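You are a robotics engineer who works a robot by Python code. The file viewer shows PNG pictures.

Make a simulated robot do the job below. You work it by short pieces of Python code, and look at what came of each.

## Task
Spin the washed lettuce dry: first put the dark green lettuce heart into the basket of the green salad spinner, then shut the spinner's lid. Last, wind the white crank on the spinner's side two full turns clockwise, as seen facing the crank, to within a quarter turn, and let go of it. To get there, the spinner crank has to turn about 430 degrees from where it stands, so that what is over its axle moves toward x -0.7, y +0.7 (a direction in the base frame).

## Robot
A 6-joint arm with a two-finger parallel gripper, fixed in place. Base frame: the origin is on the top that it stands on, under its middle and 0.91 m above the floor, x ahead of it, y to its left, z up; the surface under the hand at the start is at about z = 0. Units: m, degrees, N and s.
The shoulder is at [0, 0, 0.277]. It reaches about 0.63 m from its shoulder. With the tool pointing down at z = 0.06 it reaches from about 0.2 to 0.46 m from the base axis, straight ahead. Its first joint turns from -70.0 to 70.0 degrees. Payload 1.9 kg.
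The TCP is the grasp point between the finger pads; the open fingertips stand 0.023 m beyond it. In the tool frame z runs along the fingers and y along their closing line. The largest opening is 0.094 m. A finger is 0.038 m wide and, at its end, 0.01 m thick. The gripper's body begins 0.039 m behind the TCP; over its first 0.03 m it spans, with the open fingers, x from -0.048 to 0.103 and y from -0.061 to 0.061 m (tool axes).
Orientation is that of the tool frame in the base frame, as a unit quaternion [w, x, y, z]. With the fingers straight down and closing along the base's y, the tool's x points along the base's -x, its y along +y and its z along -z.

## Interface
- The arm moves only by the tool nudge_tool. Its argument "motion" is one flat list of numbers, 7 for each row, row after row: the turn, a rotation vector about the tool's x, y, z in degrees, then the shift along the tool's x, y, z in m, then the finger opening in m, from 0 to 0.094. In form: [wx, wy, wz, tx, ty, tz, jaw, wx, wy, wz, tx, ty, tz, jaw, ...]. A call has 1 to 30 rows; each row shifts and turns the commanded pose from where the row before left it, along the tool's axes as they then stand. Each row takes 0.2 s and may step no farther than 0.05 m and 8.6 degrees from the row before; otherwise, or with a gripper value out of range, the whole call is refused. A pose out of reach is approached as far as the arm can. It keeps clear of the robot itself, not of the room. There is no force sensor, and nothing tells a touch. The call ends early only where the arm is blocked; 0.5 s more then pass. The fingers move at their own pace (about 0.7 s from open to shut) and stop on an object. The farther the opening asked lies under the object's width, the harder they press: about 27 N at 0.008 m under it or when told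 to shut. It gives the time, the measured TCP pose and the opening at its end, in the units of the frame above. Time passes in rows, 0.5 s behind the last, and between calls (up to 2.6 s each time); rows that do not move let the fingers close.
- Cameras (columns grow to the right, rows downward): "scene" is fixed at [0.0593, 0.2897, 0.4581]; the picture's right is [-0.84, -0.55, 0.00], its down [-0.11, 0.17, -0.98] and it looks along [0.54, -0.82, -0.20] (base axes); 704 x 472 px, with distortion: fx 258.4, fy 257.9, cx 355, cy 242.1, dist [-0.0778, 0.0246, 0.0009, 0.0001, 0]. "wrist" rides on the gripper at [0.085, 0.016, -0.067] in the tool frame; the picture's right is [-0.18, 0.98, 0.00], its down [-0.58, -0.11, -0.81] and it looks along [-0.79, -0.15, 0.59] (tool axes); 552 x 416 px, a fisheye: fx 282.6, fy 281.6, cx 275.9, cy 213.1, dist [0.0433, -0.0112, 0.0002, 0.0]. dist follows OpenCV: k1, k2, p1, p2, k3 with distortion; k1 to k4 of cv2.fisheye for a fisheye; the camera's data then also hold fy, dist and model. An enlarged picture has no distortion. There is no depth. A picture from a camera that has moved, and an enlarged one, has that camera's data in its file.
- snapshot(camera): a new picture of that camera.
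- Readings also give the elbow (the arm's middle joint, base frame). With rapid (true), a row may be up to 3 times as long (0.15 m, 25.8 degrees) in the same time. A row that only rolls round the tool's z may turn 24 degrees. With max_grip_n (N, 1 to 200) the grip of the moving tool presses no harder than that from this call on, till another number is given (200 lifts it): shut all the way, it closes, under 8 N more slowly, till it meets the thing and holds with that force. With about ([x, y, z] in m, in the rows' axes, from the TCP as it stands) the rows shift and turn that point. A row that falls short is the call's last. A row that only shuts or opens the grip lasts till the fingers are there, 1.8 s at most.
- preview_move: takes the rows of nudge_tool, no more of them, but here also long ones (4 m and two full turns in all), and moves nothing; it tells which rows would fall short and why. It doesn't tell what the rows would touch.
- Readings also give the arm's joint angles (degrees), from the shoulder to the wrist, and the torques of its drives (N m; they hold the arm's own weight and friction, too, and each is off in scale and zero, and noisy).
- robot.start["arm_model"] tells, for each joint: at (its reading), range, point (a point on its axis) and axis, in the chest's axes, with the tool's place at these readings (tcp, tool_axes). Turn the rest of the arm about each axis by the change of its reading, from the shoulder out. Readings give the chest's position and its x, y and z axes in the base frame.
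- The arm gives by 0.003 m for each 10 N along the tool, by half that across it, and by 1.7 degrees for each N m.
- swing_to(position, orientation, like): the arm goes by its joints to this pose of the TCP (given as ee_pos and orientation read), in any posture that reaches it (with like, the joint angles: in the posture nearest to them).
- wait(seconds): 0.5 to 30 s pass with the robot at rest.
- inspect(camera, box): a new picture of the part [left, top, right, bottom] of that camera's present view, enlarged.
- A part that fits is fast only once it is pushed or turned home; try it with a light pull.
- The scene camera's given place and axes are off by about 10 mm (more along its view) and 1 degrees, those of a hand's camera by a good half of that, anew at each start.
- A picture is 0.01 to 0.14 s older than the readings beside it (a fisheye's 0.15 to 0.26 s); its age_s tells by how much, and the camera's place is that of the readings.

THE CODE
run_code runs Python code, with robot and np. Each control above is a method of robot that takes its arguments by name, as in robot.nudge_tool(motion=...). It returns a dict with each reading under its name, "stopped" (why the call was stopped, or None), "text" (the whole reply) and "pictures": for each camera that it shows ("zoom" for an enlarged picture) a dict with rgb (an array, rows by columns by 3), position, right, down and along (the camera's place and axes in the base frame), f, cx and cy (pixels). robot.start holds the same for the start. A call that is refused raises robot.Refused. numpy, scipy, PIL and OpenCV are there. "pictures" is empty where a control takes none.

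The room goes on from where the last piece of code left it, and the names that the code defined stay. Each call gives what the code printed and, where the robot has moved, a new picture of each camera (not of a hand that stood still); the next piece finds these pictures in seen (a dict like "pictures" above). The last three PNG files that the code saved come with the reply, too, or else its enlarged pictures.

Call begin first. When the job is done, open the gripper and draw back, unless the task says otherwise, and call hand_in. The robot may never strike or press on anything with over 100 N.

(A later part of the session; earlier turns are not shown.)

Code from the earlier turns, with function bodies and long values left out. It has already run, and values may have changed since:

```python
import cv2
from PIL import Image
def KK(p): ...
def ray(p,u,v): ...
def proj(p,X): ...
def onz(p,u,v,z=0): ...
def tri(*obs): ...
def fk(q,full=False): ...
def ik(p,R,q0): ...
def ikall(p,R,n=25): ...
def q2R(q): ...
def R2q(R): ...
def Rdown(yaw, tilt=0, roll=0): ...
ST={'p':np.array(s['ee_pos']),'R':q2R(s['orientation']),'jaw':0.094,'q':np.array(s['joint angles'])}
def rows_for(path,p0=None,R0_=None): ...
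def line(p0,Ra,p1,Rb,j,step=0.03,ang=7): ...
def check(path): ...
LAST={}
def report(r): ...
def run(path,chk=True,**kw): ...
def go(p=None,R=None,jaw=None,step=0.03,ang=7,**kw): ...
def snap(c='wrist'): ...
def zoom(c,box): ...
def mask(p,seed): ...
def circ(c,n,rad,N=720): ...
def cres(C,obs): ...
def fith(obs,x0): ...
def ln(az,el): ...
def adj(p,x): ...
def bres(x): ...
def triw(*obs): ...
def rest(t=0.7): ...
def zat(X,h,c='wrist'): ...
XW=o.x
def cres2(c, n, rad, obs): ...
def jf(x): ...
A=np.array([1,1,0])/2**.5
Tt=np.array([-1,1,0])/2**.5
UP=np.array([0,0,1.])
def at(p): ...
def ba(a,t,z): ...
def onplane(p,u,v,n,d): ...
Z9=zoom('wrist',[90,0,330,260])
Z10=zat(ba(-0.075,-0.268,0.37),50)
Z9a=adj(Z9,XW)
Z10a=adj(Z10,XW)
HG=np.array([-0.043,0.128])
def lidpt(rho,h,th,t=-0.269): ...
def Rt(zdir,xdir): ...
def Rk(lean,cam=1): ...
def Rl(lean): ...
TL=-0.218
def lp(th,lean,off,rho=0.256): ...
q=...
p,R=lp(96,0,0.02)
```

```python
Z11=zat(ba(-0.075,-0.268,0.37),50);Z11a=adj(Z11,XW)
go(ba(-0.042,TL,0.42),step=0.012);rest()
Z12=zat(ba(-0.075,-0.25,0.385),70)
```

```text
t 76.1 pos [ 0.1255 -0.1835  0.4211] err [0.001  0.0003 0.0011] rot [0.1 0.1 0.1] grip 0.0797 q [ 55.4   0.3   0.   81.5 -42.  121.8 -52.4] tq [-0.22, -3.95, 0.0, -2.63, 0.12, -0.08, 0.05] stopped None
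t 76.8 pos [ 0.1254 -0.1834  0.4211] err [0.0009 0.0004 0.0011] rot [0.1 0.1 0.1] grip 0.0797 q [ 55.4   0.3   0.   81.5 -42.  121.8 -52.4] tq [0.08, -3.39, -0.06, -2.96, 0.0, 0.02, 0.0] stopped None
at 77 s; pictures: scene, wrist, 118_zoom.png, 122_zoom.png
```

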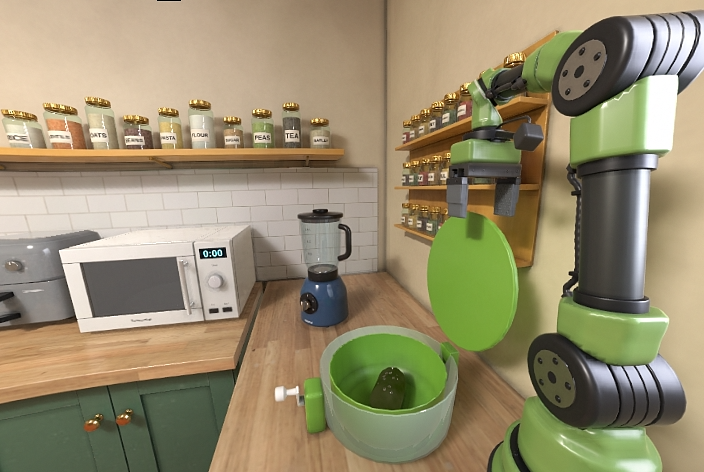

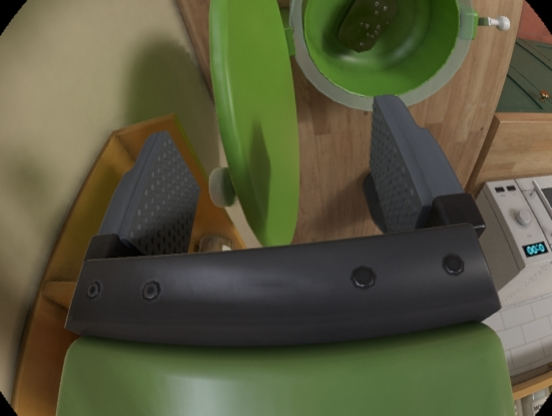

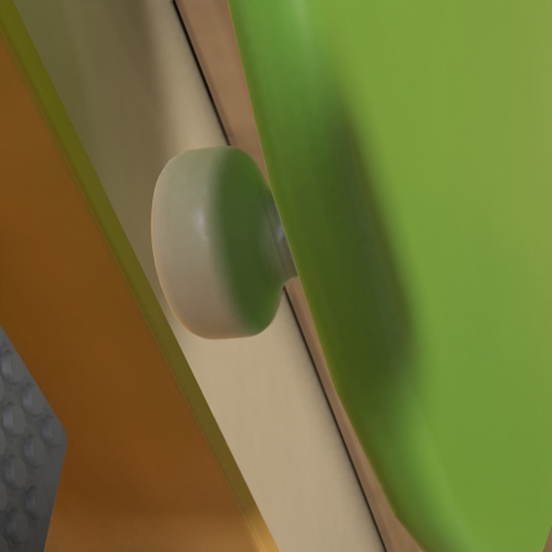

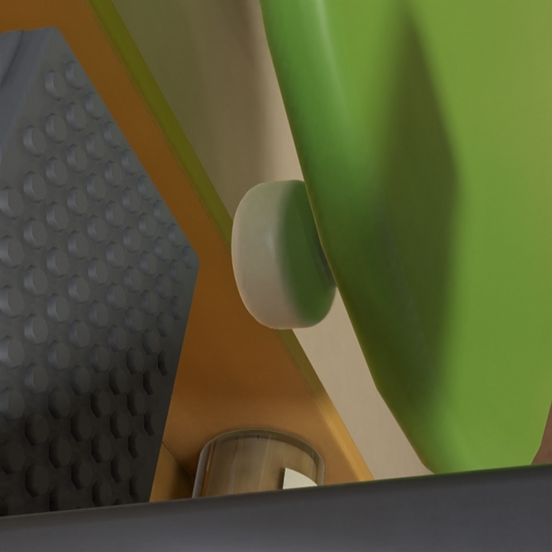

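```python
X,e=tri((Z10a,220,242),(Z11a,213,242),(adj(Z12,XW),278,254));print(at(X),e)
go(ba(-0.042,TL,0.384),step=0.01);rest()
```

```text
[-0.0856 -0.2689  0.3673] [0.0005, 0.0009, 0.0005]
t 78.0 pos [ 0.126  -0.1832  0.3852] err [0.0015 0.0006 0.0012] rot [0.1 0.1 0.1] grip 0.0797 q [ 55.7  -1.1   0.   93.3 -33.9 106.6 -44.5] tq [0.28, -3.84, -0.03, -2.73, 0.11, -0.08, 0.06] stopped None
t 78.7 pos [ 0.126  -0.1832  0.3852] err [0.0015 0.0006 0.0012] rot [0.1 0.1 0.1] grip 0.0797 q [ 55.7  -1.1   0.   93.3 -33.8 106.5 -44.5] tq [0.06, -3.39, -0.07, -3.03, 0.02, 0.02, 0.0] stopped None
at 79 s; pictures: scene, wrist
```

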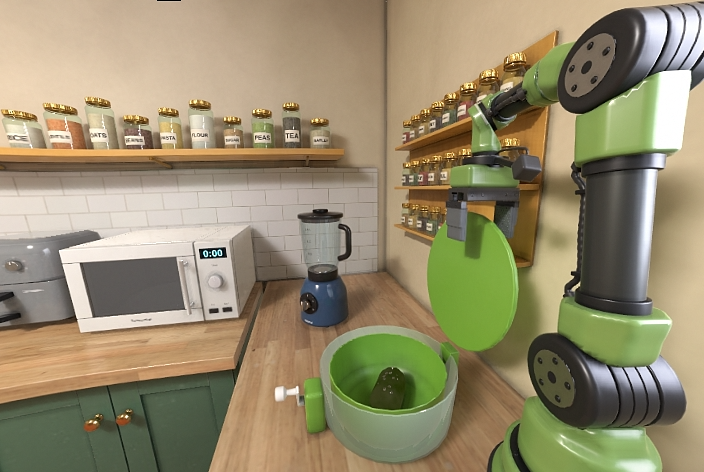

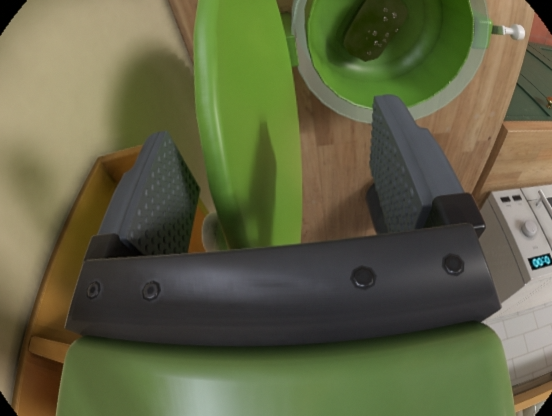

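```python
def lean_of(th): return float(np.interp(th,[0,10,20,30,40,55,70,85,92,96],[58,58,55,50,45,35,20,5,0,0]))
path=[]
p,R=lp(91.5,0,0)
for j in (0.07,0.06,0.05,0.042,0.036): path.append((p,R,j))
for th in np.arange(89.5,64,-2.0):
    p,R=lp(th,lean_of(th),0);path.append((p,R,0.036))
run(path);rest(1.0)
zoom('scene',[330,150,540,420])
```

```text
t 84.7 pos [ 0.2031 -0.1043  0.3574] err [-0.0009  0.     -0.0002] rot [ 0.  -0.3  0. ] grip 0.0358 q [ 12.3   7.    0.   95.2 -56.6 111.2  -1.6] tq [-0.51, -3.63, -0.06, -2.75, -0.23, 0.05, 0.04] stopped None
t 85.7 pos [ 0.203  -0.1042  0.3573] err [-0.001   0.0001 -0.0003] rot [ 0.1 -0.1  0.3] grip 0.0358 q [ 12.4   7.    0.   95.3 -56.5 111.2  -1.6] tq [0.08, -4.14, -0.05, -2.8, -0.3, -0.01, -0.01] stopped None
at 86 s; pictures: scene, wrist, 129_zoom.png
```

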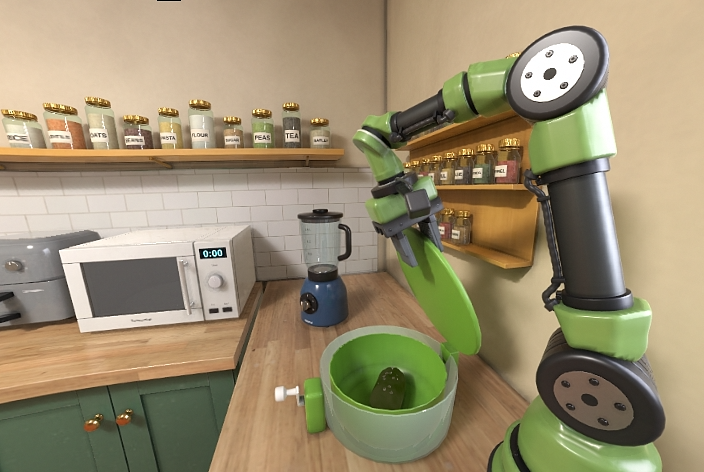

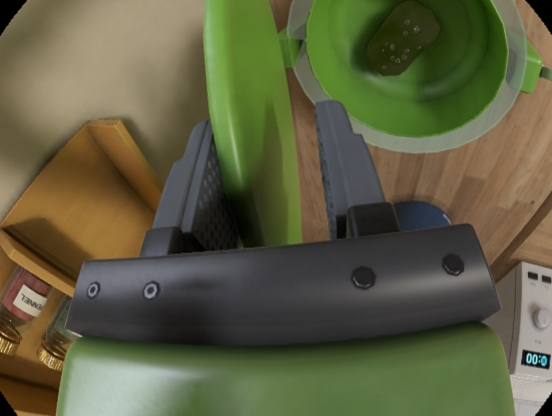

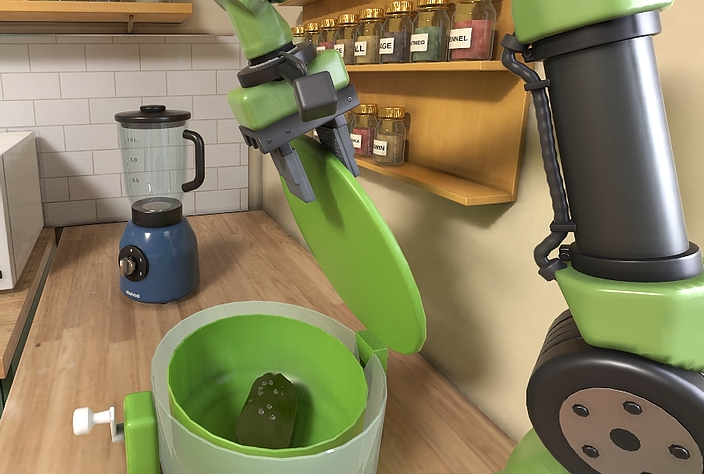

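```python
path=[]
for th in np.arange(63.5,29,-2.0):
    p,R=lp(th,lean_of(th),0);path.append((p,R,0.036))
run(path);rest(1.0)
zoom('scene',[230,220,500,460])
```

```text
t 89.8 pos [ 0.284  -0.0235  0.2472] err [-0.0001  0.0007  0.0001] rot [-0.2 -0.1  0. ] grip 0.0358 q [-10.1  44.4   0.   78.5 -70.6 125.2  16.9] tq [0.34, -6.56, -0.03, -2.37, -0.4, 0.21, -0.07] stopped None
t 90.8 pos [ 0.2843 -0.0238  0.2473] err [0.0002 0.0004 0.0002] rot [-0.2 -0.1  0. ] grip 0.0358 q [-10.1  44.4   0.   78.4 -70.6 125.2  16.9] tq [0.06, -7.01, -0.06, -2.14, -0.33, 0.2, -0.01] stopped None
at 91 s; pictures: scene, wrist, 133_zoom.png
```

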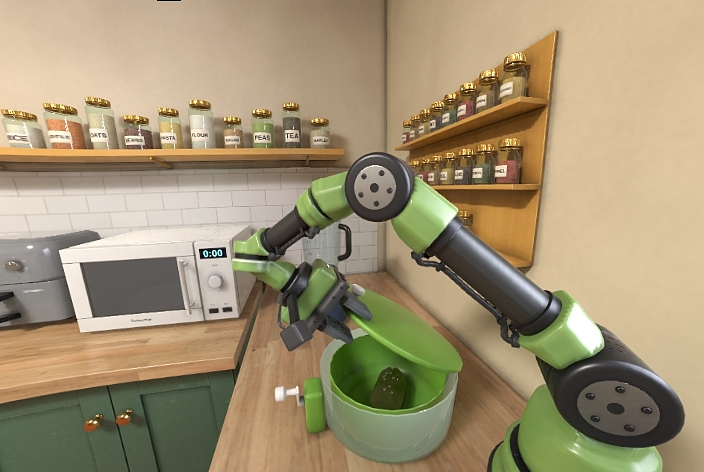

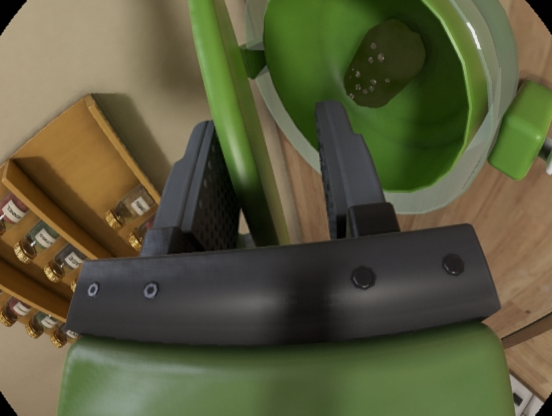

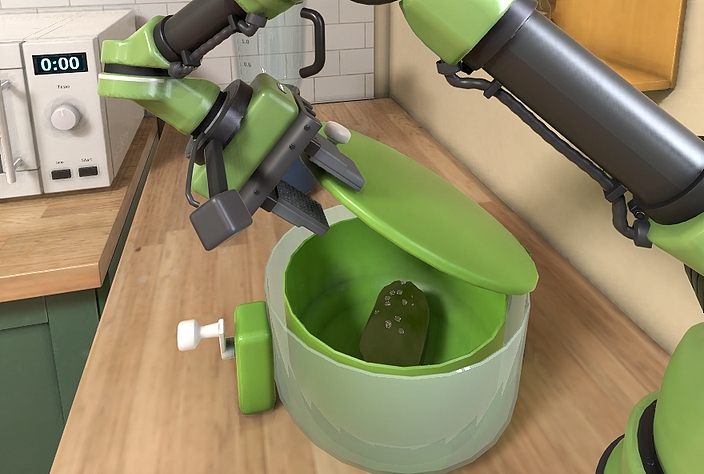

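```python
path=[]
for th in np.arange(27.5,13,-2.0):
    p,R=lp(th,lean_of(th),0);path.append((p,R,0.036))
run(path);rest(0.7)
p,R=lp(13.5,lean_of(13.5),-0.005);go(p,R)
p,R=lp(13.5,lean_of(13.5),-0.005,rho=0.315);go(p,R,step=0.008);rest(1.0)
zoom('scene',[230,260,500,470])
```

```text
t 92.8 pos [ 0.302  -0.0075  0.1812] err [ 0.0009 -0.0003  0.0012] rot [ 0.2  0.1 -0.2] grip 0.0358 q [-12.9  61.2   0.   67.3 -72.9 128.4  18.8] tq [-0.17, -7.34, -0.05, -2.15, -0.22, 0.12, 0.03] stopped None
t 93.5 pos [ 0.302  -0.0075  0.1812] err [ 0.0009 -0.0003  0.0012] rot [ 0.1 -0.1 -0.2] grip 0.0358 q [-12.8  61.1   0.   67.3 -72.9 128.3  18.9] tq [0.09, -7.96, -0.05, -1.9, -0.32, 0.23, -0.01] stopped None
t 94.3 pos [ 0.3002 -0.0077  0.1868] err [-0.0001  0.0003  0.002 ] rot [ 0.1 -0.1 -0.2] grip 0.0358 q [-12.8  60.2   0.   67.8 -73.2 128.7  18.5] tq [0.15, -8.17, 0.0, -1.71, -0.4, 0.32, -0.06] stopped None
NOT RUN: ik 0.009278077536034617 jump 9.95397756772705
[[ -13.   62.    0.   65.  -75.  132.   16.]
 [ -14.   63.    0.   61.  -78.  136.   12.]
 [ -14.   64.    0.   57.  -81.  140.    8.]
 [ -15.   66.    0.   53.  -85.  146.    4.]
 [ -15.   68.    0.   48.  -91.  152.   -3.]
 [ -16.   70.    0.   43. -100.  162.  -13.]
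 [ -16.   70.    0.   41. -102.  164.  -15.]
 [ -17.   70.    0.   40. -102.  164.  -15.]]
Traceback (most recent call last):
  File "code34", line 6, in <module>
    p,R=lp(13.5,lean_of(13.5),-0.005,rho=0.315);go(p,R,step=0.008);rest(1.0)
                                                ~~^^^^^^^^^^^^^^^^
  File "code4", line 37, in go
    return run(line(ST['p'],ST['R'],p,R,jaw,step,ang),**kw)
  File "code4", line 26, in run
    print('NOT RUN: ik',w,'jump',jm);print(qs.round(0));raise RuntimeError('ik')
                                                        ^^^^^^^^^^^^^^^^^^^^^^^^
RuntimeError: ik
at 94 s; pictures: scene, wrist
```

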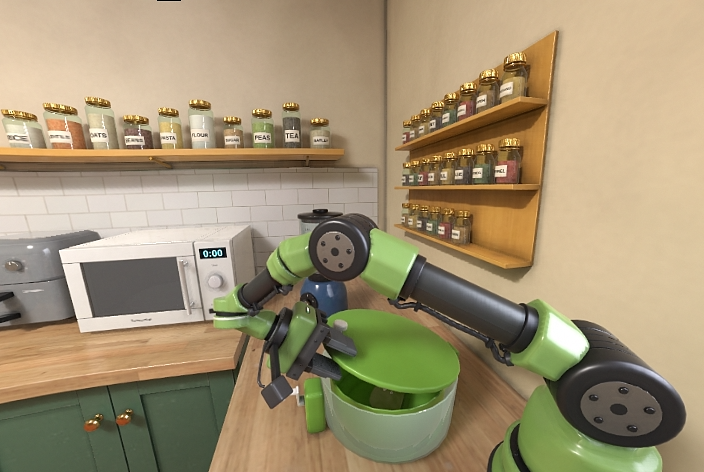

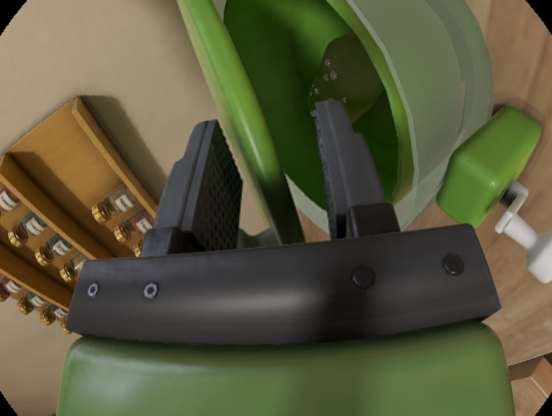

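```python
p,R=lp(13.5,52,-0.008,rho=0.28);go(p,R,step=0.008,ang=2)
p,R=lp(13.5,35,-0.02,rho=0.31);go(p,R,step=0.008,ang=3)
go(ba(0.26,-0.22,0.26),Rl(0),step=0.02,ang=5);rest()
W13=snap();Zs3=zoom('scene',[260,280,480,470])
```

```text
t 95.5 pos [0.3173 0.0081 0.1951] err [0.001  0.0001 0.0017] rot [0.1 0.2 0.1] grip 0.0358 q [-13.9  60.8   0.   60.4 -73.7 132.7  13.9] tq [0.0, -7.49, -0.04, -2.41, -0.34, 0.23, -0.05] stopped None
t 97.2 pos [0.3351 0.0276 0.2131] err [0.0002 0.001  0.0011] rot [-0.1  0.   0. ] grip 0.0358 q [-13.3  53.    0.   61.9 -57.3 117.8  21.8] tq [-0.3, -8.25, -0.06, -2.18, -0.16, 0.1, 0.03] stopped None
t 99.2 pos [0.3414 0.0281 0.2623] err [ 0.002  -0.0002  0.0023] rot [-0.2 -0.2 -0. ] grip 0.0358 q [ -5.   29.3   0.   85.  -22.2  77.5  28.3] tq [0.35, -6.96, -0.02, -2.63, 0.12, -0.09, 0.05] stopped None
t 99.9 pos [0.3413 0.0282 0.2623] err [ 0.0019 -0.0001  0.0023] rot [-0.3 -0.1 -0. ] grip 0.0358 q [ -5.1  29.3   0.   85.  -22.2  77.6  28.3] tq [0.05, -6.36, -0.01, -2.96, 0.01, 0.02, 0.01] stopped None
at 100 s; pictures: scene, wrist, 144_zoom.png
```

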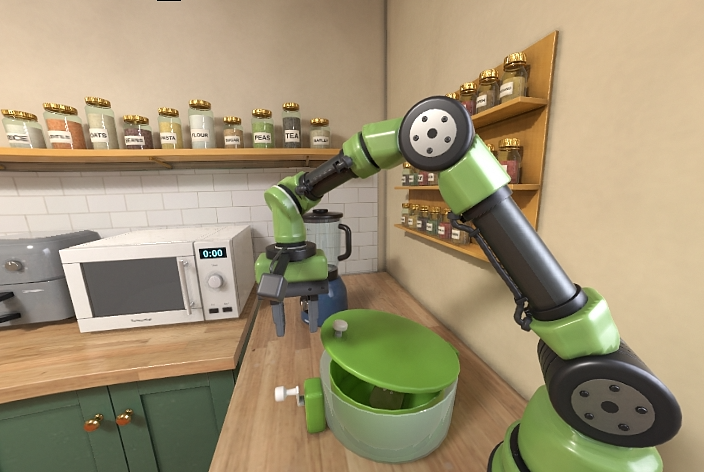

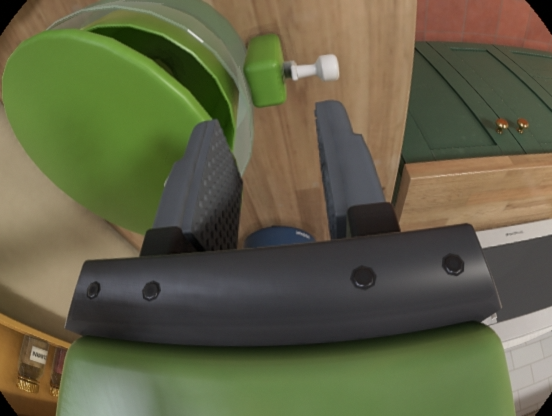

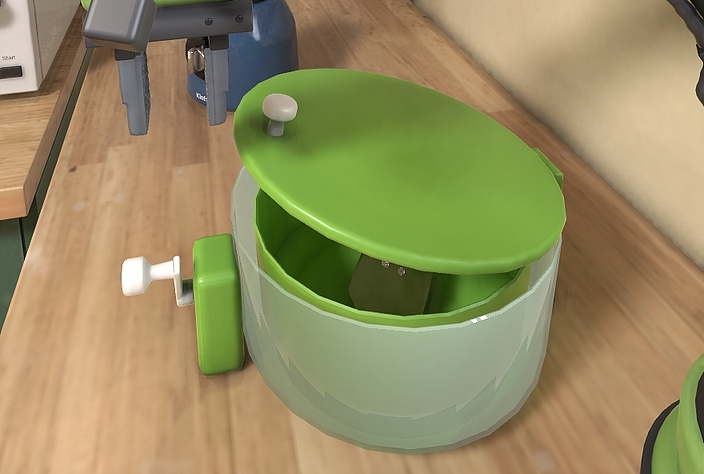

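```python
def kp(th): return lidpt(0.243,0.023,th)+0.023*UP
go(kp(21),Rl(0),jaw=0.0,step=0.02);rest(0.8)
run([(kp(th),Rl(0),0.0) for th in np.arange(20,3.9,-1.0)]);r=rest()
zoom('scene',[260,280,480,470])
```

```text
t 101.6 pos [ 0.3145 -0.065   0.2598] err [0.0001 0.001  0.0002] rot [-0.1  0.  -0. ] grip 0.0 q [ 11.8  25.1   0.   92.5 -20.5  73.6  12.7] tq [-0.33, -5.67, -0.06, -3.05, -0.03, 0.07, 0.05] stopped None
t 102.4 pos [ 0.3145 -0.065   0.2598] err [0.0001 0.001  0.0002] rot [ 0. -0. -0.] grip 0.0 q [ 11.8  25.1   0.   92.5 -20.5  73.5  12.7] tq [0.04, -6.01, -0.01, -2.79, 0.04, 0.0, 0.02] stopped None
t 106.2 pos [ 0.3299 -0.0508  0.1924] err [-0.0002 -0.0005  0.0015] rot [ 0.  0. -0.] grip 0.0 q [  8.6  34.7   0.   96.6 -15.1  56.8  21.2] tq [0.06, -6.11, 0.02, -2.22, 0.11, -0.09, 0.04] stopped None
t 106.9 pos [ 0.3297 -0.0511  0.192 ] err [-0.0004 -0.0008  0.0011] rot [ 0.  0. -0.] grip 0.0 q [  8.7  34.7   0.   96.7 -15.1  56.7  21.2] tq [0.07, -6.6, -0.03, -2.57, 0.03, 0.01, 0.01] stopped None
at 107 s; pictures: scene, wrist, 150_zoom.png
```

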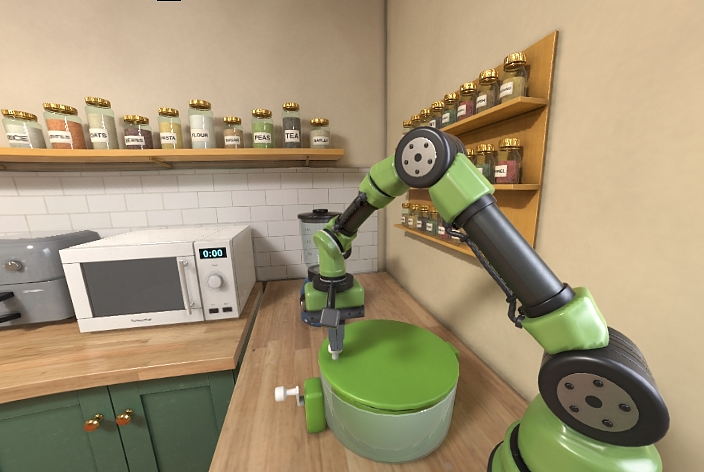

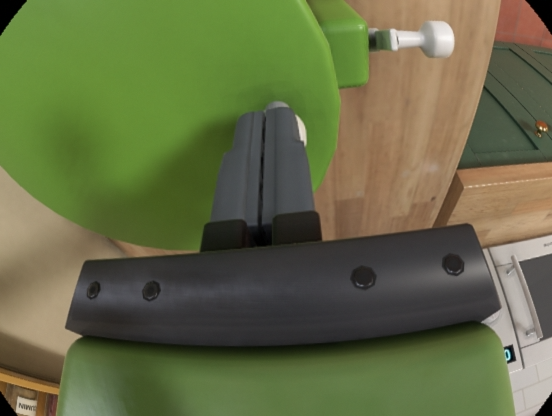

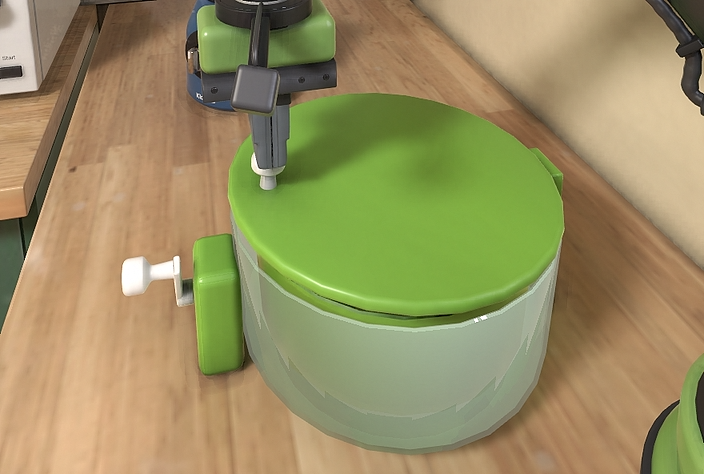

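```python
base=LAST['r']['joint torques'][1]
for k in range(10):
    go(ST['p']+np.array([0.0002,0.0002,-0.003]));r=rest(0.6)
    if r['joint torques'][1]-base>2.0: print('seated');break
zoom('scene',[260,280,480,470])
```

```text
t 107.5 pos [ 0.3309 -0.0507  0.1899] err [ 0.0006 -0.0006  0.002 ] rot [ 0.  0. -0.] grip 0.0 q [  8.7  35.1   0.   97.  -14.9  56.   21.4] tq [0.12, -6.1, -0.05, -2.17, 0.1, -0.07, 0.05] stopped None
t 108.1 pos [ 0.3308 -0.0507  0.1896] err [ 0.0005 -0.0006  0.0017] rot [ 0.  0. -0.] grip 0.0 q [  8.7  35.1   0.   97.  -14.8  55.9  21.4] tq [0.06, -6.59, -0.05, -2.5, 0.03, 0.01, 0.01] stopped None
t 108.7 pos [ 0.3319 -0.0503  0.1861] err [ 0.0014 -0.0004  0.0012] rot [ 0.  0. -0.] grip 0.0 q [  8.6  35.6   0.   97.  -14.7  55.4  21.7] tq [-0.09, -6.14, -0.04, -2.27, 0.11, -0.09, 0.05] stopped None
t 109.3 pos [ 0.3318 -0.0502  0.186 ] err [ 0.0013 -0.0003  0.0011] rot [ 0.  0. -0.] grip 0.0 q [  8.6  35.6   0.   97.  -14.7  55.3  21.7] tq [0.08, -6.71, -0.01, -2.47, 0.03, 0.02, 0.01] stopped None
t 109.9 pos [ 0.3308 -0.05    0.1833] err [ 0.0001 -0.0003  0.0014] rot [ 0.  0. -0.] grip 0.0 q [  8.6  36.    0.   97.2 -14.4  54.6  21.9] tq [0.11, -6.18, -0.05, -2.15, 0.09, -0.07, 0.05] stopped None
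t 110.5 pos [ 0.3308 -0.05    0.1831] err [ 0.0001 -0.0003  0.0012] rot [ 0.  0. -0.] grip 0.0 q [  8.6  36.    0.   97.2 -14.4  54.5  21.9] tq [0.08, -6.65, -0.01, -2.48, 0.03, 0.02, 0.0] stopped None
t 111.0 pos [ 0.332  -0.0502  0.1819] err [ 0.0011 -0.0007  0.003 ] rot [ 0.  0. -0.] grip 0.0 q [  8.6  36.2   0.   97.2 -14.4  54.3  22. ] tq [-1.03, -4.72, 0.0, -2.63, 0.24, -0.23, 0.06] stopped None
t 111.6 pos [ 0.332  -0.0502  0.1819] err [ 0.0011 -0.0007  0.003 ] rot [-0.1  0.  -0. ] grip 0.0 q [  8.5  36.2   0.   97.2 -14.6  54.5  22.1] tq [-0.84, -5.0, 0.01, -2.42, 0.38, -0.33, 0.03] stopped None
t 112.2 pos [ 0.332  -0.0501  0.1819] err [ 0.0009 -0.0008  0.006 ] rot [-0.1 -0.1 -0. ] grip 0.0 q [  8.5  36.2   0.   97.3 -14.6  54.3  22.3] tq [-1.95, -2.56, -0.01, -1.01, 0.72, -0.36, 0.06] stopped None
t 112.8 pos [ 0.332  -0.0501  0.1819] err [ 0.0009 -0.0008  0.006 ] rot [-0.1 -0.1 -0. ] grip 0.0 q [  8.4  36.2   0.   97.3 -14.6  54.3  22.3] tq [-1.85, -2.39, -0.01, -1.09, 0.77, -0.27, 0.01] stopped None
seated
at 113 s; pictures: scene, wrist, 162_zoom.png
```

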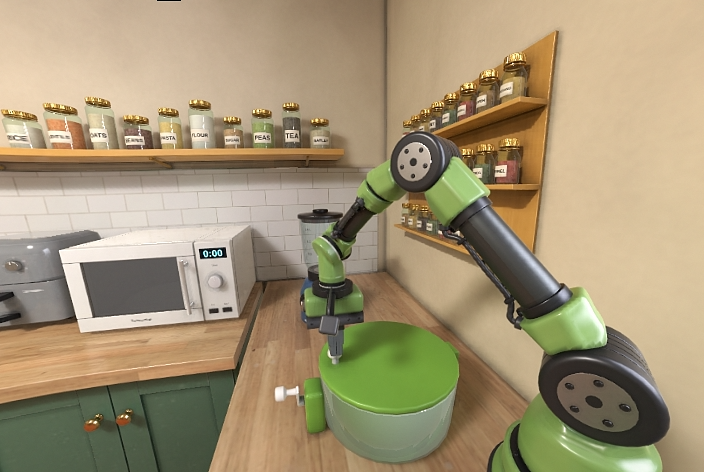

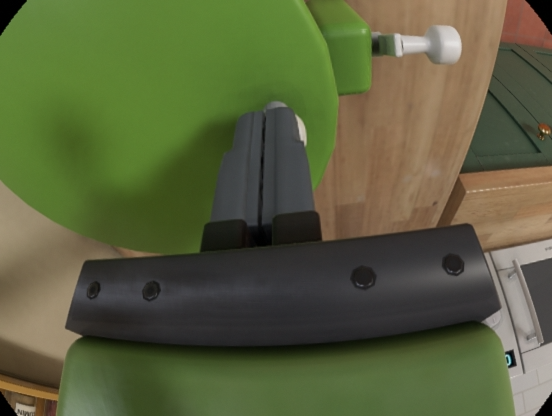

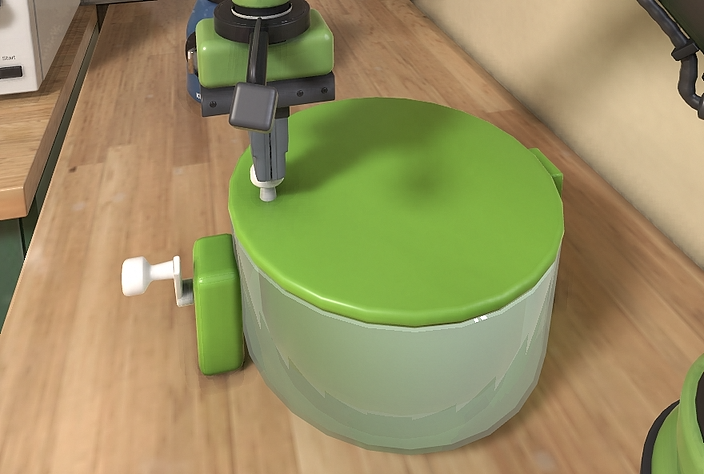

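```python
go(ST['p']+np.array([0,0,0.05]),step=0.015)
go(ba(0.30,-0.22,0.20),Rdown(-45),jaw=0.094)
go(ba(0.29,-0.21,0.15),Rdown(-45));rest()
KC=ba(0.285,-0.264,0.07)
C1=zat(KC,60)
go(ba(0.32,-0.25,0.17),Rdown(-135));
go(ba(0.32,-0.262,0.16),Rdown(-135));rest()
C2=zat(KC,70)
Zs4=zoom('scene',[260,280,480,470])
```

```text
t 114.1 pos [ 0.3343 -0.0492  0.226 ] err [0.0032 0.0001 0.0001] rot [ 0.  0. -0.] grip 0.0 q [  8.4  31.1   0.   92.4 -18.1  66.2  18.5] tq [0.19, -7.0, -0.04, -2.87, -0.02, 0.1, -0.04] stopped None
t 115.6 pos [0.3681 0.0567 0.1997] err [ 0.0004  0.0001 -0.0003] rot [-0.3  0.1 -0. ] grip 0.094 q [ -8.8  41.4   0.   80.5 -19.   68.3  35.2] tq [-0.05, -7.42, -0.03, -2.72, 0.12, -0.09, -0.01] stopped None
t 116.5 pos [0.354  0.058  0.1503] err [0.0004 0.0014 0.0003] rot [-0.3  0.1  0.2] grip 0.094 q [ -9.2  44.8   0.   89.9 -14.2  52.8  40.4] tq [0.37, -6.86, -0.02, -2.18, 0.11, -0.1, 0.02] stopped None
t 117.2 pos [0.3541 0.0578 0.1503] err [0.0005 0.0012 0.0003] rot [-0.2  0.1 -0. ] grip 0.094 q [ -9.2  44.8   0.   89.9 -14.2  52.8  40.3] tq [0.06, -7.37, -0.04, -2.45, 0.03, 0.03, 0.01] stopped None
t 120.4 pos [0.4038 0.05   0.1699] err [ 0.0007  0.0005 -0.0001] rot [-0.1  0.2  0. ] grip 0.094 q [ -7.1  52.6   0.   66.6 -20.   71.9 122.1] tq [-0.19, -7.82, -0.05, -3.12, 0.0, 0.05, 0.05] stopped None
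t 121.1 pos [0.4131 0.0408 0.1594] err [ 0.0016 -0.0002 -0.0006] rot [0.  0.3 0. ] grip 0.094 q [ -5.7  55.6   0.   62.9 -20.2  72.8 120.3] tq [0.52, -7.96, -0.01, -3.11, -0.02, -0.11, -0.03] stopped None
t 121.8 pos [0.4133 0.0407 0.1595] err [ 0.0018 -0.0003 -0.0005] rot [-0.1  0.2  0. ] grip 0.094 q [ -5.7  55.6   0.   62.9 -20.2  72.6 120.4] tq [0.04, -8.53, -0.01, -2.81, 0.03, -0.03, 0.01] stopped None
at 122 s; pictures: scene, wrist, 169_zoom.png, 174_zoom.png, 175_zoom.png
```

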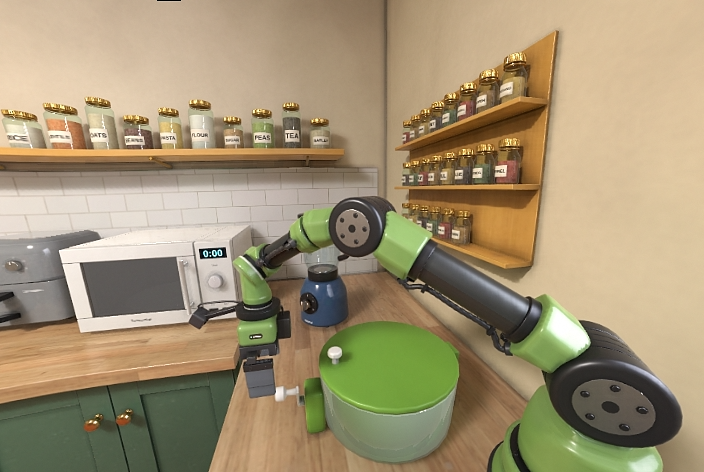

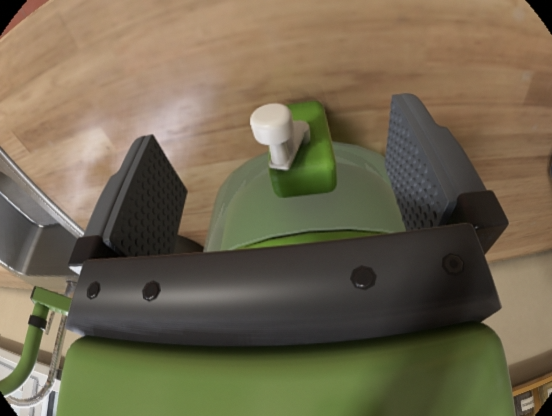

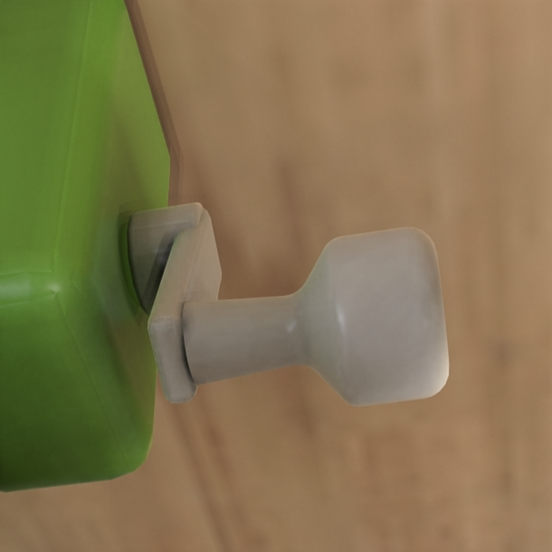

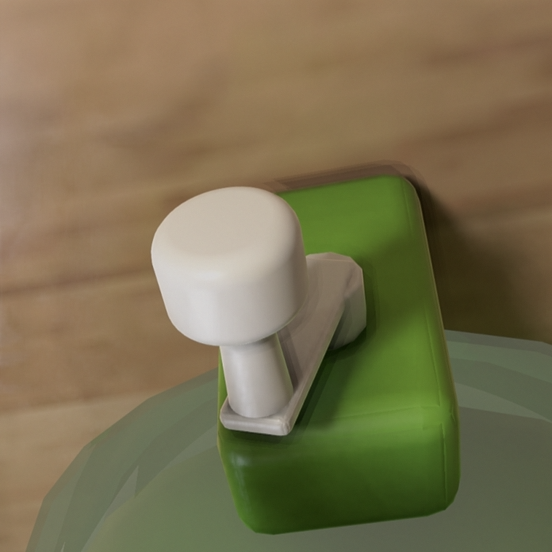

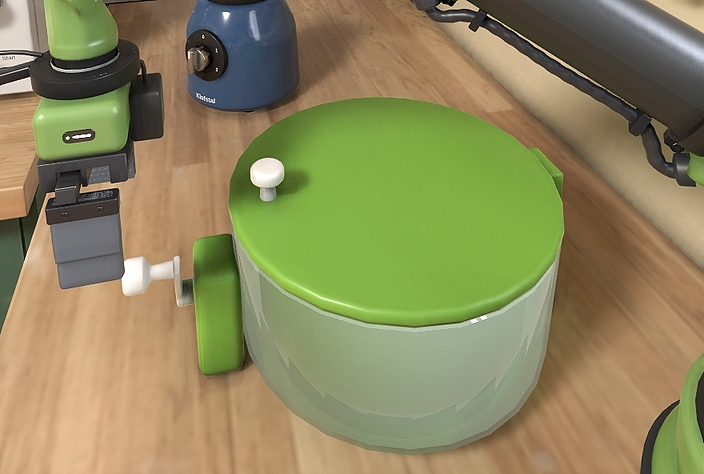

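```python
go(ba(0.305,-0.315,0.15),Rdown(-178));rest()
C3=zat(KC,70)
for p,R in [(ba(0.33,-0.33,0.10),Rdown(-155,25)),(ba(0.33,-0.19,0.10),Rdown(-110,28))]:
    print(ik(p,R,ST['q']))
go(ba(0.33,-0.20,0.16),Rdown(-115,15))
go(ba(0.32,-0.19,0.10),Rdown(-110,26));rest()
C4=zat(KC,80);W14=snap()
Zg=zat(ba(0.21,-0.22,0.12),90)
```

```text
t 123.7 pos [ 0.4406 -0.006   0.1517] err [0.0022 0.0011 0.0017] rot [ 0.1  0.1 -0.1] grip 0.094 q [  0.9  63.9   0.   47.2 -23.3  81.6 153.6] tq [0.39, -8.45, -0.04, -3.23, -0.04, -0.03, 0.05] stopped None
t 124.4 pos [ 0.4406 -0.0061  0.1516] err [0.0022 0.001  0.0016] rot [0.1 0.1 0.1] grip 0.094 q [  0.9  63.9   0.   47.3 -23.3  81.6 153.6] tq [0.02, -9.01, -0.01, -2.93, 0.02, -0.03, 0.0] stopped None
(array([ -3.3745,  86.5034,   0.    ,  12.2626, -48.2423, 116.1978,
       119.0937]), 0.05426712531780438)
(array([-23.6557,  69.9401,   0.    ,  54.7094, -47.4784,  91.1251,
       115.2228]), 1.1782968218156369e-09)
t 126.9 pos [0.375  0.092  0.1597] err [ 0.0002  0.0001 -0.0003] rot [-0.4 -0.1  0.1] grip 0.094 q [-18.6  56.    0.   63.6 -36.2  84.5 114.1] tq [-0.29, -8.28, -0.07, -2.76, -0.19, 0.16, -0.03] stopped None
t 128.0 pos [0.3601 0.0919 0.1022] err [-0.0005 -0.      0.0022] rot [-0.2 -0.1  0.1] grip 0.094 q [-22.7  66.1   0.   62.8 -44.4  83.8 118.5] tq [-0.36, -7.96, -0.01, -2.6, -0.31, 0.23, 0.04] stopped None
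t 128.7 pos [0.3601 0.092  0.1022] err [-0.0005  0.0001  0.0022] rot [-0.2 -0.1  0.1] grip 0.094 q [-22.8  66.1   0.   62.8 -44.4  83.7 118.5] tq [0.1, -8.58, -0.01, -2.32, -0.21, 0.15, 0.01] stopped None
at 129 s; pictures: scene, wrist, 180_zoom.png, 185_zoom.png, 188_zoom.png
```

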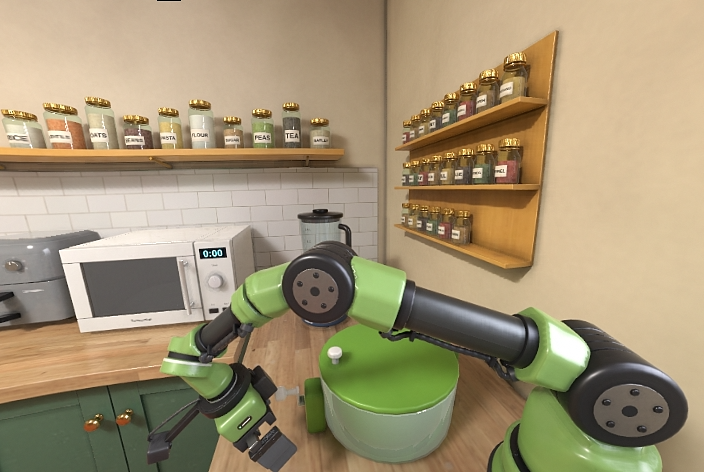

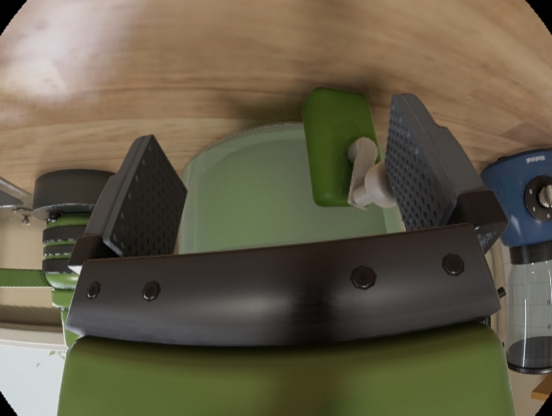

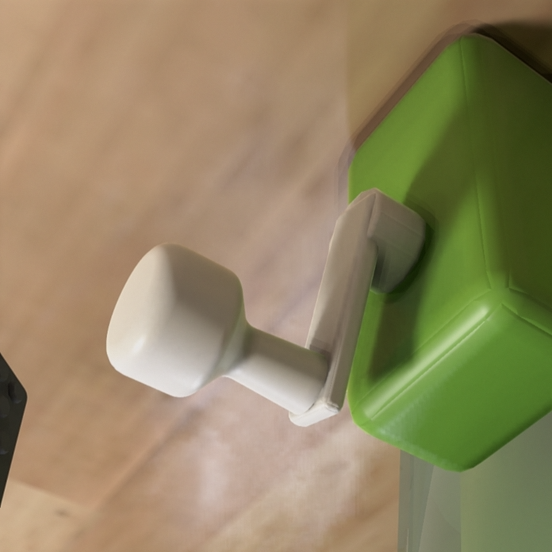

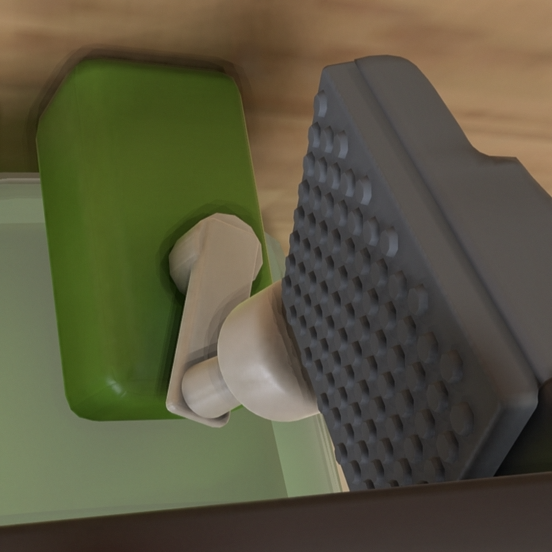

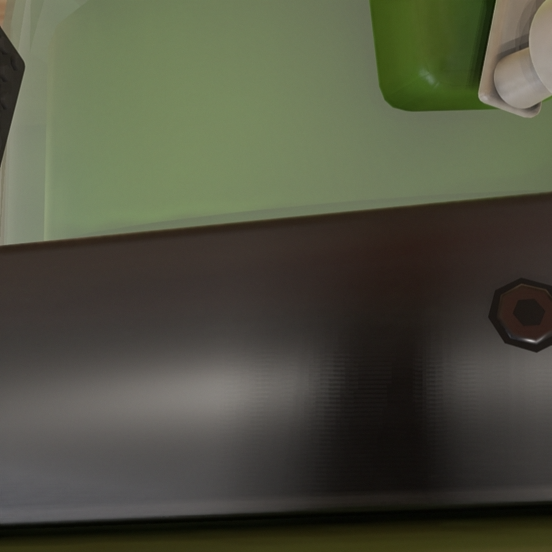

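```python
go(ba(0.335,-0.175,0.16),Rdown(-110,20),step=0.015);rest()
W15=snap()
Ca=[adj(c,XW) for c in (C1,C2,C3,C4)]
for nm,pts in dict(head=[(387,316),(229,264),(174,320),None],base=[(197,342),(260,393),(306,382),(207,388)],hub=[(207,254),(331,277),(352,228),(226,254)]).items():
    X,e=tri(*[(c,*p) for c,p in zip(Ca,pts) if p]);print(nm,at(X),e)
def overlay(cams,circles,name,pts=[]):
    ims=[]
    for c in cams:
        im=np.ascontiguousarray(c['rgb']).copy()
        for cc,rad,col in circles:
            uv=proj(c,circ(cc,A,rad,60));cv2.polylines(im,[(uv*16).round().astype(np.int32)],True,col,1,cv2.LINE_AA,4)
        for X in pts:
            u,v=proj(c,X)[0];cv2.circle(im,(int(u),int(v)),3,(255,255,0),-1)
        ims.append(im)
    if len(ims)==4: out=np.vstack([np.hstack(ims[:2]),np.hstack(ims[2:])])
    else: out=np.hstack(ims)
    Image.fromarray(out).save(name)
Xb,_=tri(*[(c,*p) for c,p in zip(Ca,[(197,342),(260,393),(306,382),(207,388)])])
Xh,_=tri(*[(c,*p) for c,p in zip(Ca,[(207,254),(331,277),(352,228),(226,254)])])
overlay(Ca,[(Xb,0.006,(255,0,0)),(Xb+0.021*A,0.0115,(255,0,0)),(Xb+0.034*A,0.0115,(255,0,0)),(Xh,0.009,(0,0,255)),(Xh-0.011*A,0.009,(0,0,255))],'ov.png')
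```

```text
t 130.1 pos [0.3614 0.1146 0.1602] err [0.0008 0.0015 0.0002] rot [ 0.1 -0.1  0.2] grip 0.094 q [-23.7  56.7   0.   63.4 -41.   88.6 113.4] tq [0.05, -8.6, -0.01, -2.86, -0.21, 0.18, -0.03] stopped None
t 130.8 pos [0.3615 0.1147 0.1603] err [0.0009 0.0016 0.0003] rot [-0.1 -0.1  0.2] grip 0.094 q [-23.7  56.8   0.   63.3 -41.1  88.7 113.4] tq [0.07, -8.1, -0.04, -2.6, -0.18, 0.09, 0.02] stopped None
head [ 0.3019 -0.2597  0.0932] [0.0012, 0.0004, 0.0013]
base [ 0.274  -0.2584  0.093 ] [0.0012, 0.0005, 0.0021, 0.0017]
hub [ 0.2719 -0.2714  0.0607] [0.0004, 0.0023, 0.0022, 0.0028]
at 131 s; pictures: scene, wrist, ov.png
```

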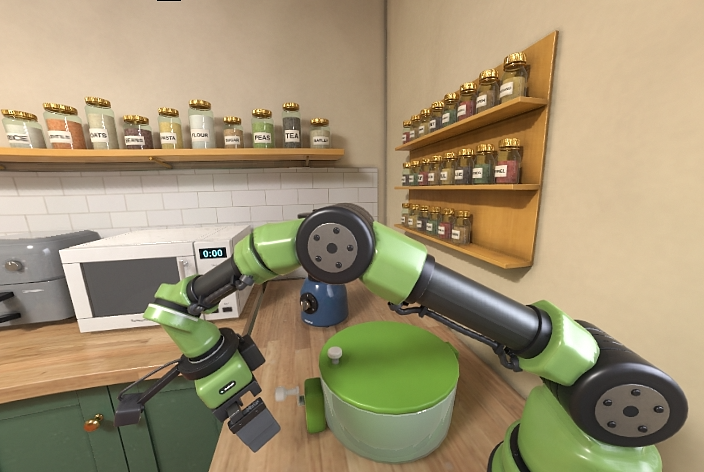

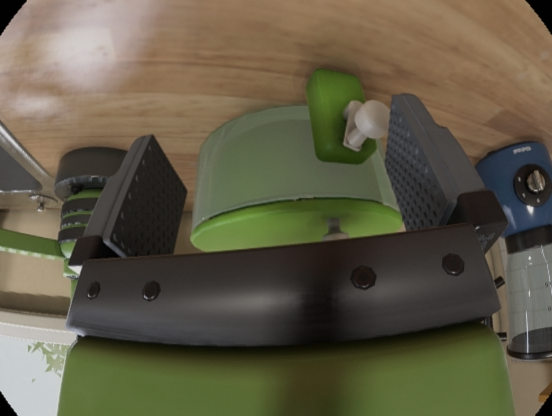

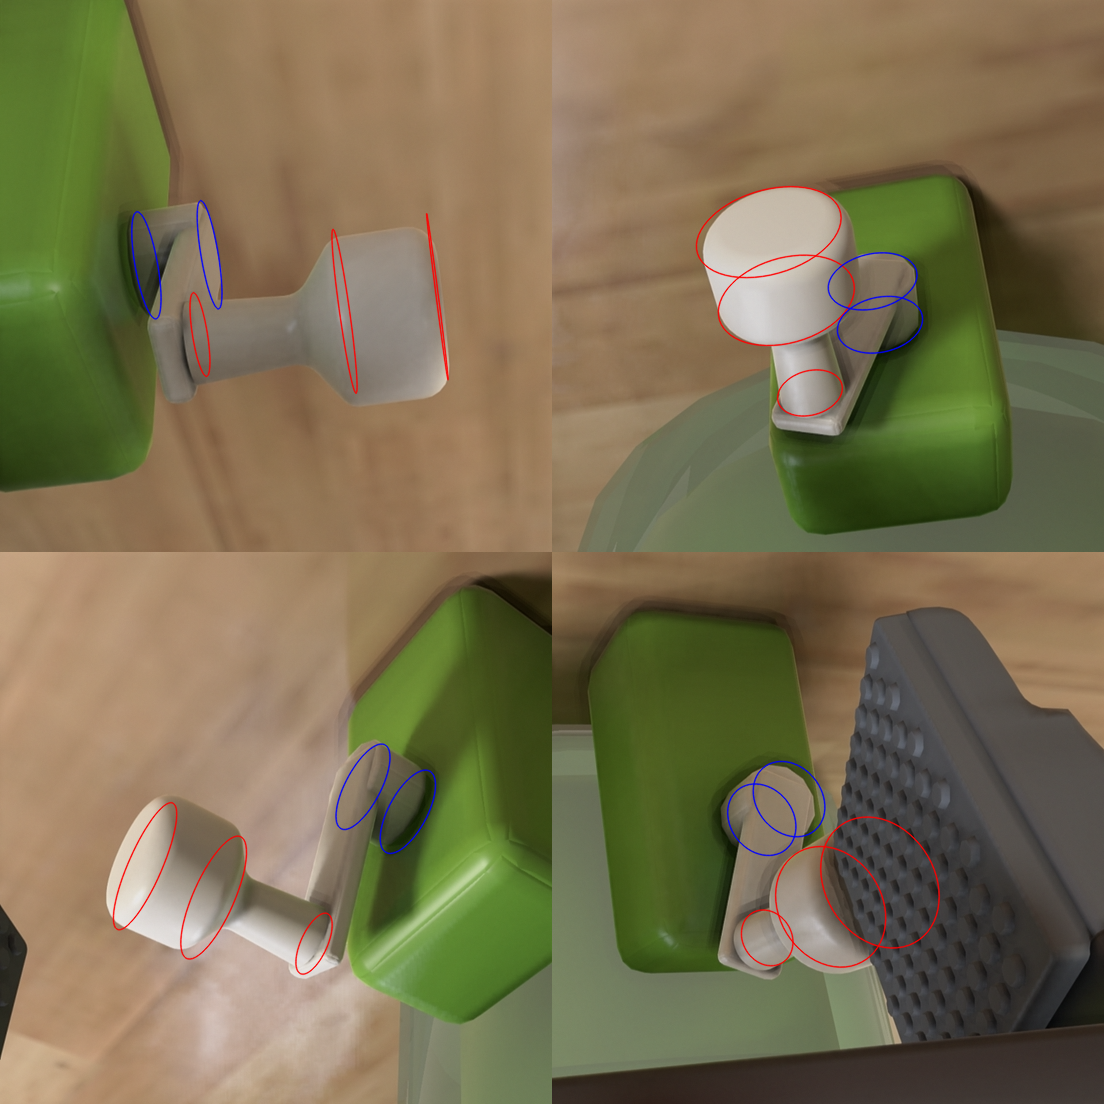

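```python
X,e=tri((Ca[1],405,177),(Ca[2],468,34),(Ca[3],228,70));print('box foot',at(X),e)
X,e=tri((Ca[1],443,405),(Ca[2],497,296));print('box top -t',at(X),e)
X,e=tri((Ca[0],52,292),(Ca[3],115,387));print('box top +t',at(X),e)
Zg=zat(ba(0.21,-0.22,0.12),100)
RG=Rdown(-135,15);OFF=np.array([-0.003,0,0.009])
AXL=dict(a=0.302,t=-0.2705,z=0.0603,r=0.0345)
def knob(phi): f=np.radians(phi);return ba(AXL['a'],AXL['t']+AXL['r']*np.sin(f),AXL['z']+AXL['r']*np.cos(f))
def tcp(phi): return knob(phi)-RG@OFF
q=ST['q']
for phi in range(19,400,45):
    q,e=ik(tcp(phi),RG,q);print(phi,at(tcp(phi)),q.round(0),round(e,4))
go(tcp(19)-0.065*RG[:,2],RG,jaw=0.06,step=0.02);rest()
C5=zat(KC,80)
```

```text
box foot [ 0.2555 -0.2922  0.0025] [0.0014, 0.0011, 0.0009]
box top -t [ 0.2585 -0.292   0.0877] [0.0001, 0.0001]
box top +t [ 0.2541 -0.2479  0.0883] [0.0019, 0.0019]
19 [ 0.3072 -0.2593  0.1008] [ -9.  69.   0.  51. -34.  85. 123.] 0.0
64 [ 0.3072 -0.2395  0.0833] [-11.  69.   0.  59. -31.  77. 129.] 0.0
109 [ 0.3072 -0.2379  0.057 ] [-11.  73.   0.  57. -30.  74. 131.] 0.0
154 [ 0.3072 -0.2554  0.0372] [ -9.  79.   0.  48. -31.  77. 127.] 0.0
199 [ 0.3072 -0.2817  0.0356] [ -6.  87.   0.  31. -36.  89. 119.] 0.0
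244 [ 0.3072 -0.3015  0.0531] [ -4.  92.   0.  12. -43. 104. 108.] 0.003
289 [ 0.3072 -0.3031  0.0794] [ -4.  89.   0.  12. -45. 109. 105.] 0.0017
334 [ 0.3072 -0.2856  0.0992] [ -6.  76.   0.  36. -38.  95. 115.] 0.0
379 [ 0.3072 -0.2593  0.1008] [ -9.  69.   0.  51. -34.  85. 123.] 0.0
t 132.5 pos [0.4125 0.0458 0.1638] err [ 0.     -0.      0.0002] rot [-0.1  0.   0.1] grip 0.0629 q [ -9.9  67.7   0.   36.7 -42.5 106.7 112.1] tq [0.54, -8.62, -0.04, -3.05, -0.02, 0.13, 0.05] stopped None
t 133.2 pos [0.4125 0.0458 0.1638] err [ 0.     -0.      0.0002] rot [ 0.  -0.1 -0. ] grip 0.06 q [ -9.9  67.7   0.   36.7 -42.5 106.7 112.2] tq [0.07, -8.77, -0.01, -2.81, -0.1, 0.06, 0.01] stopped None
at 133 s; pictures: scene, wrist, 195_zoom.png, 199_zoom.png
```

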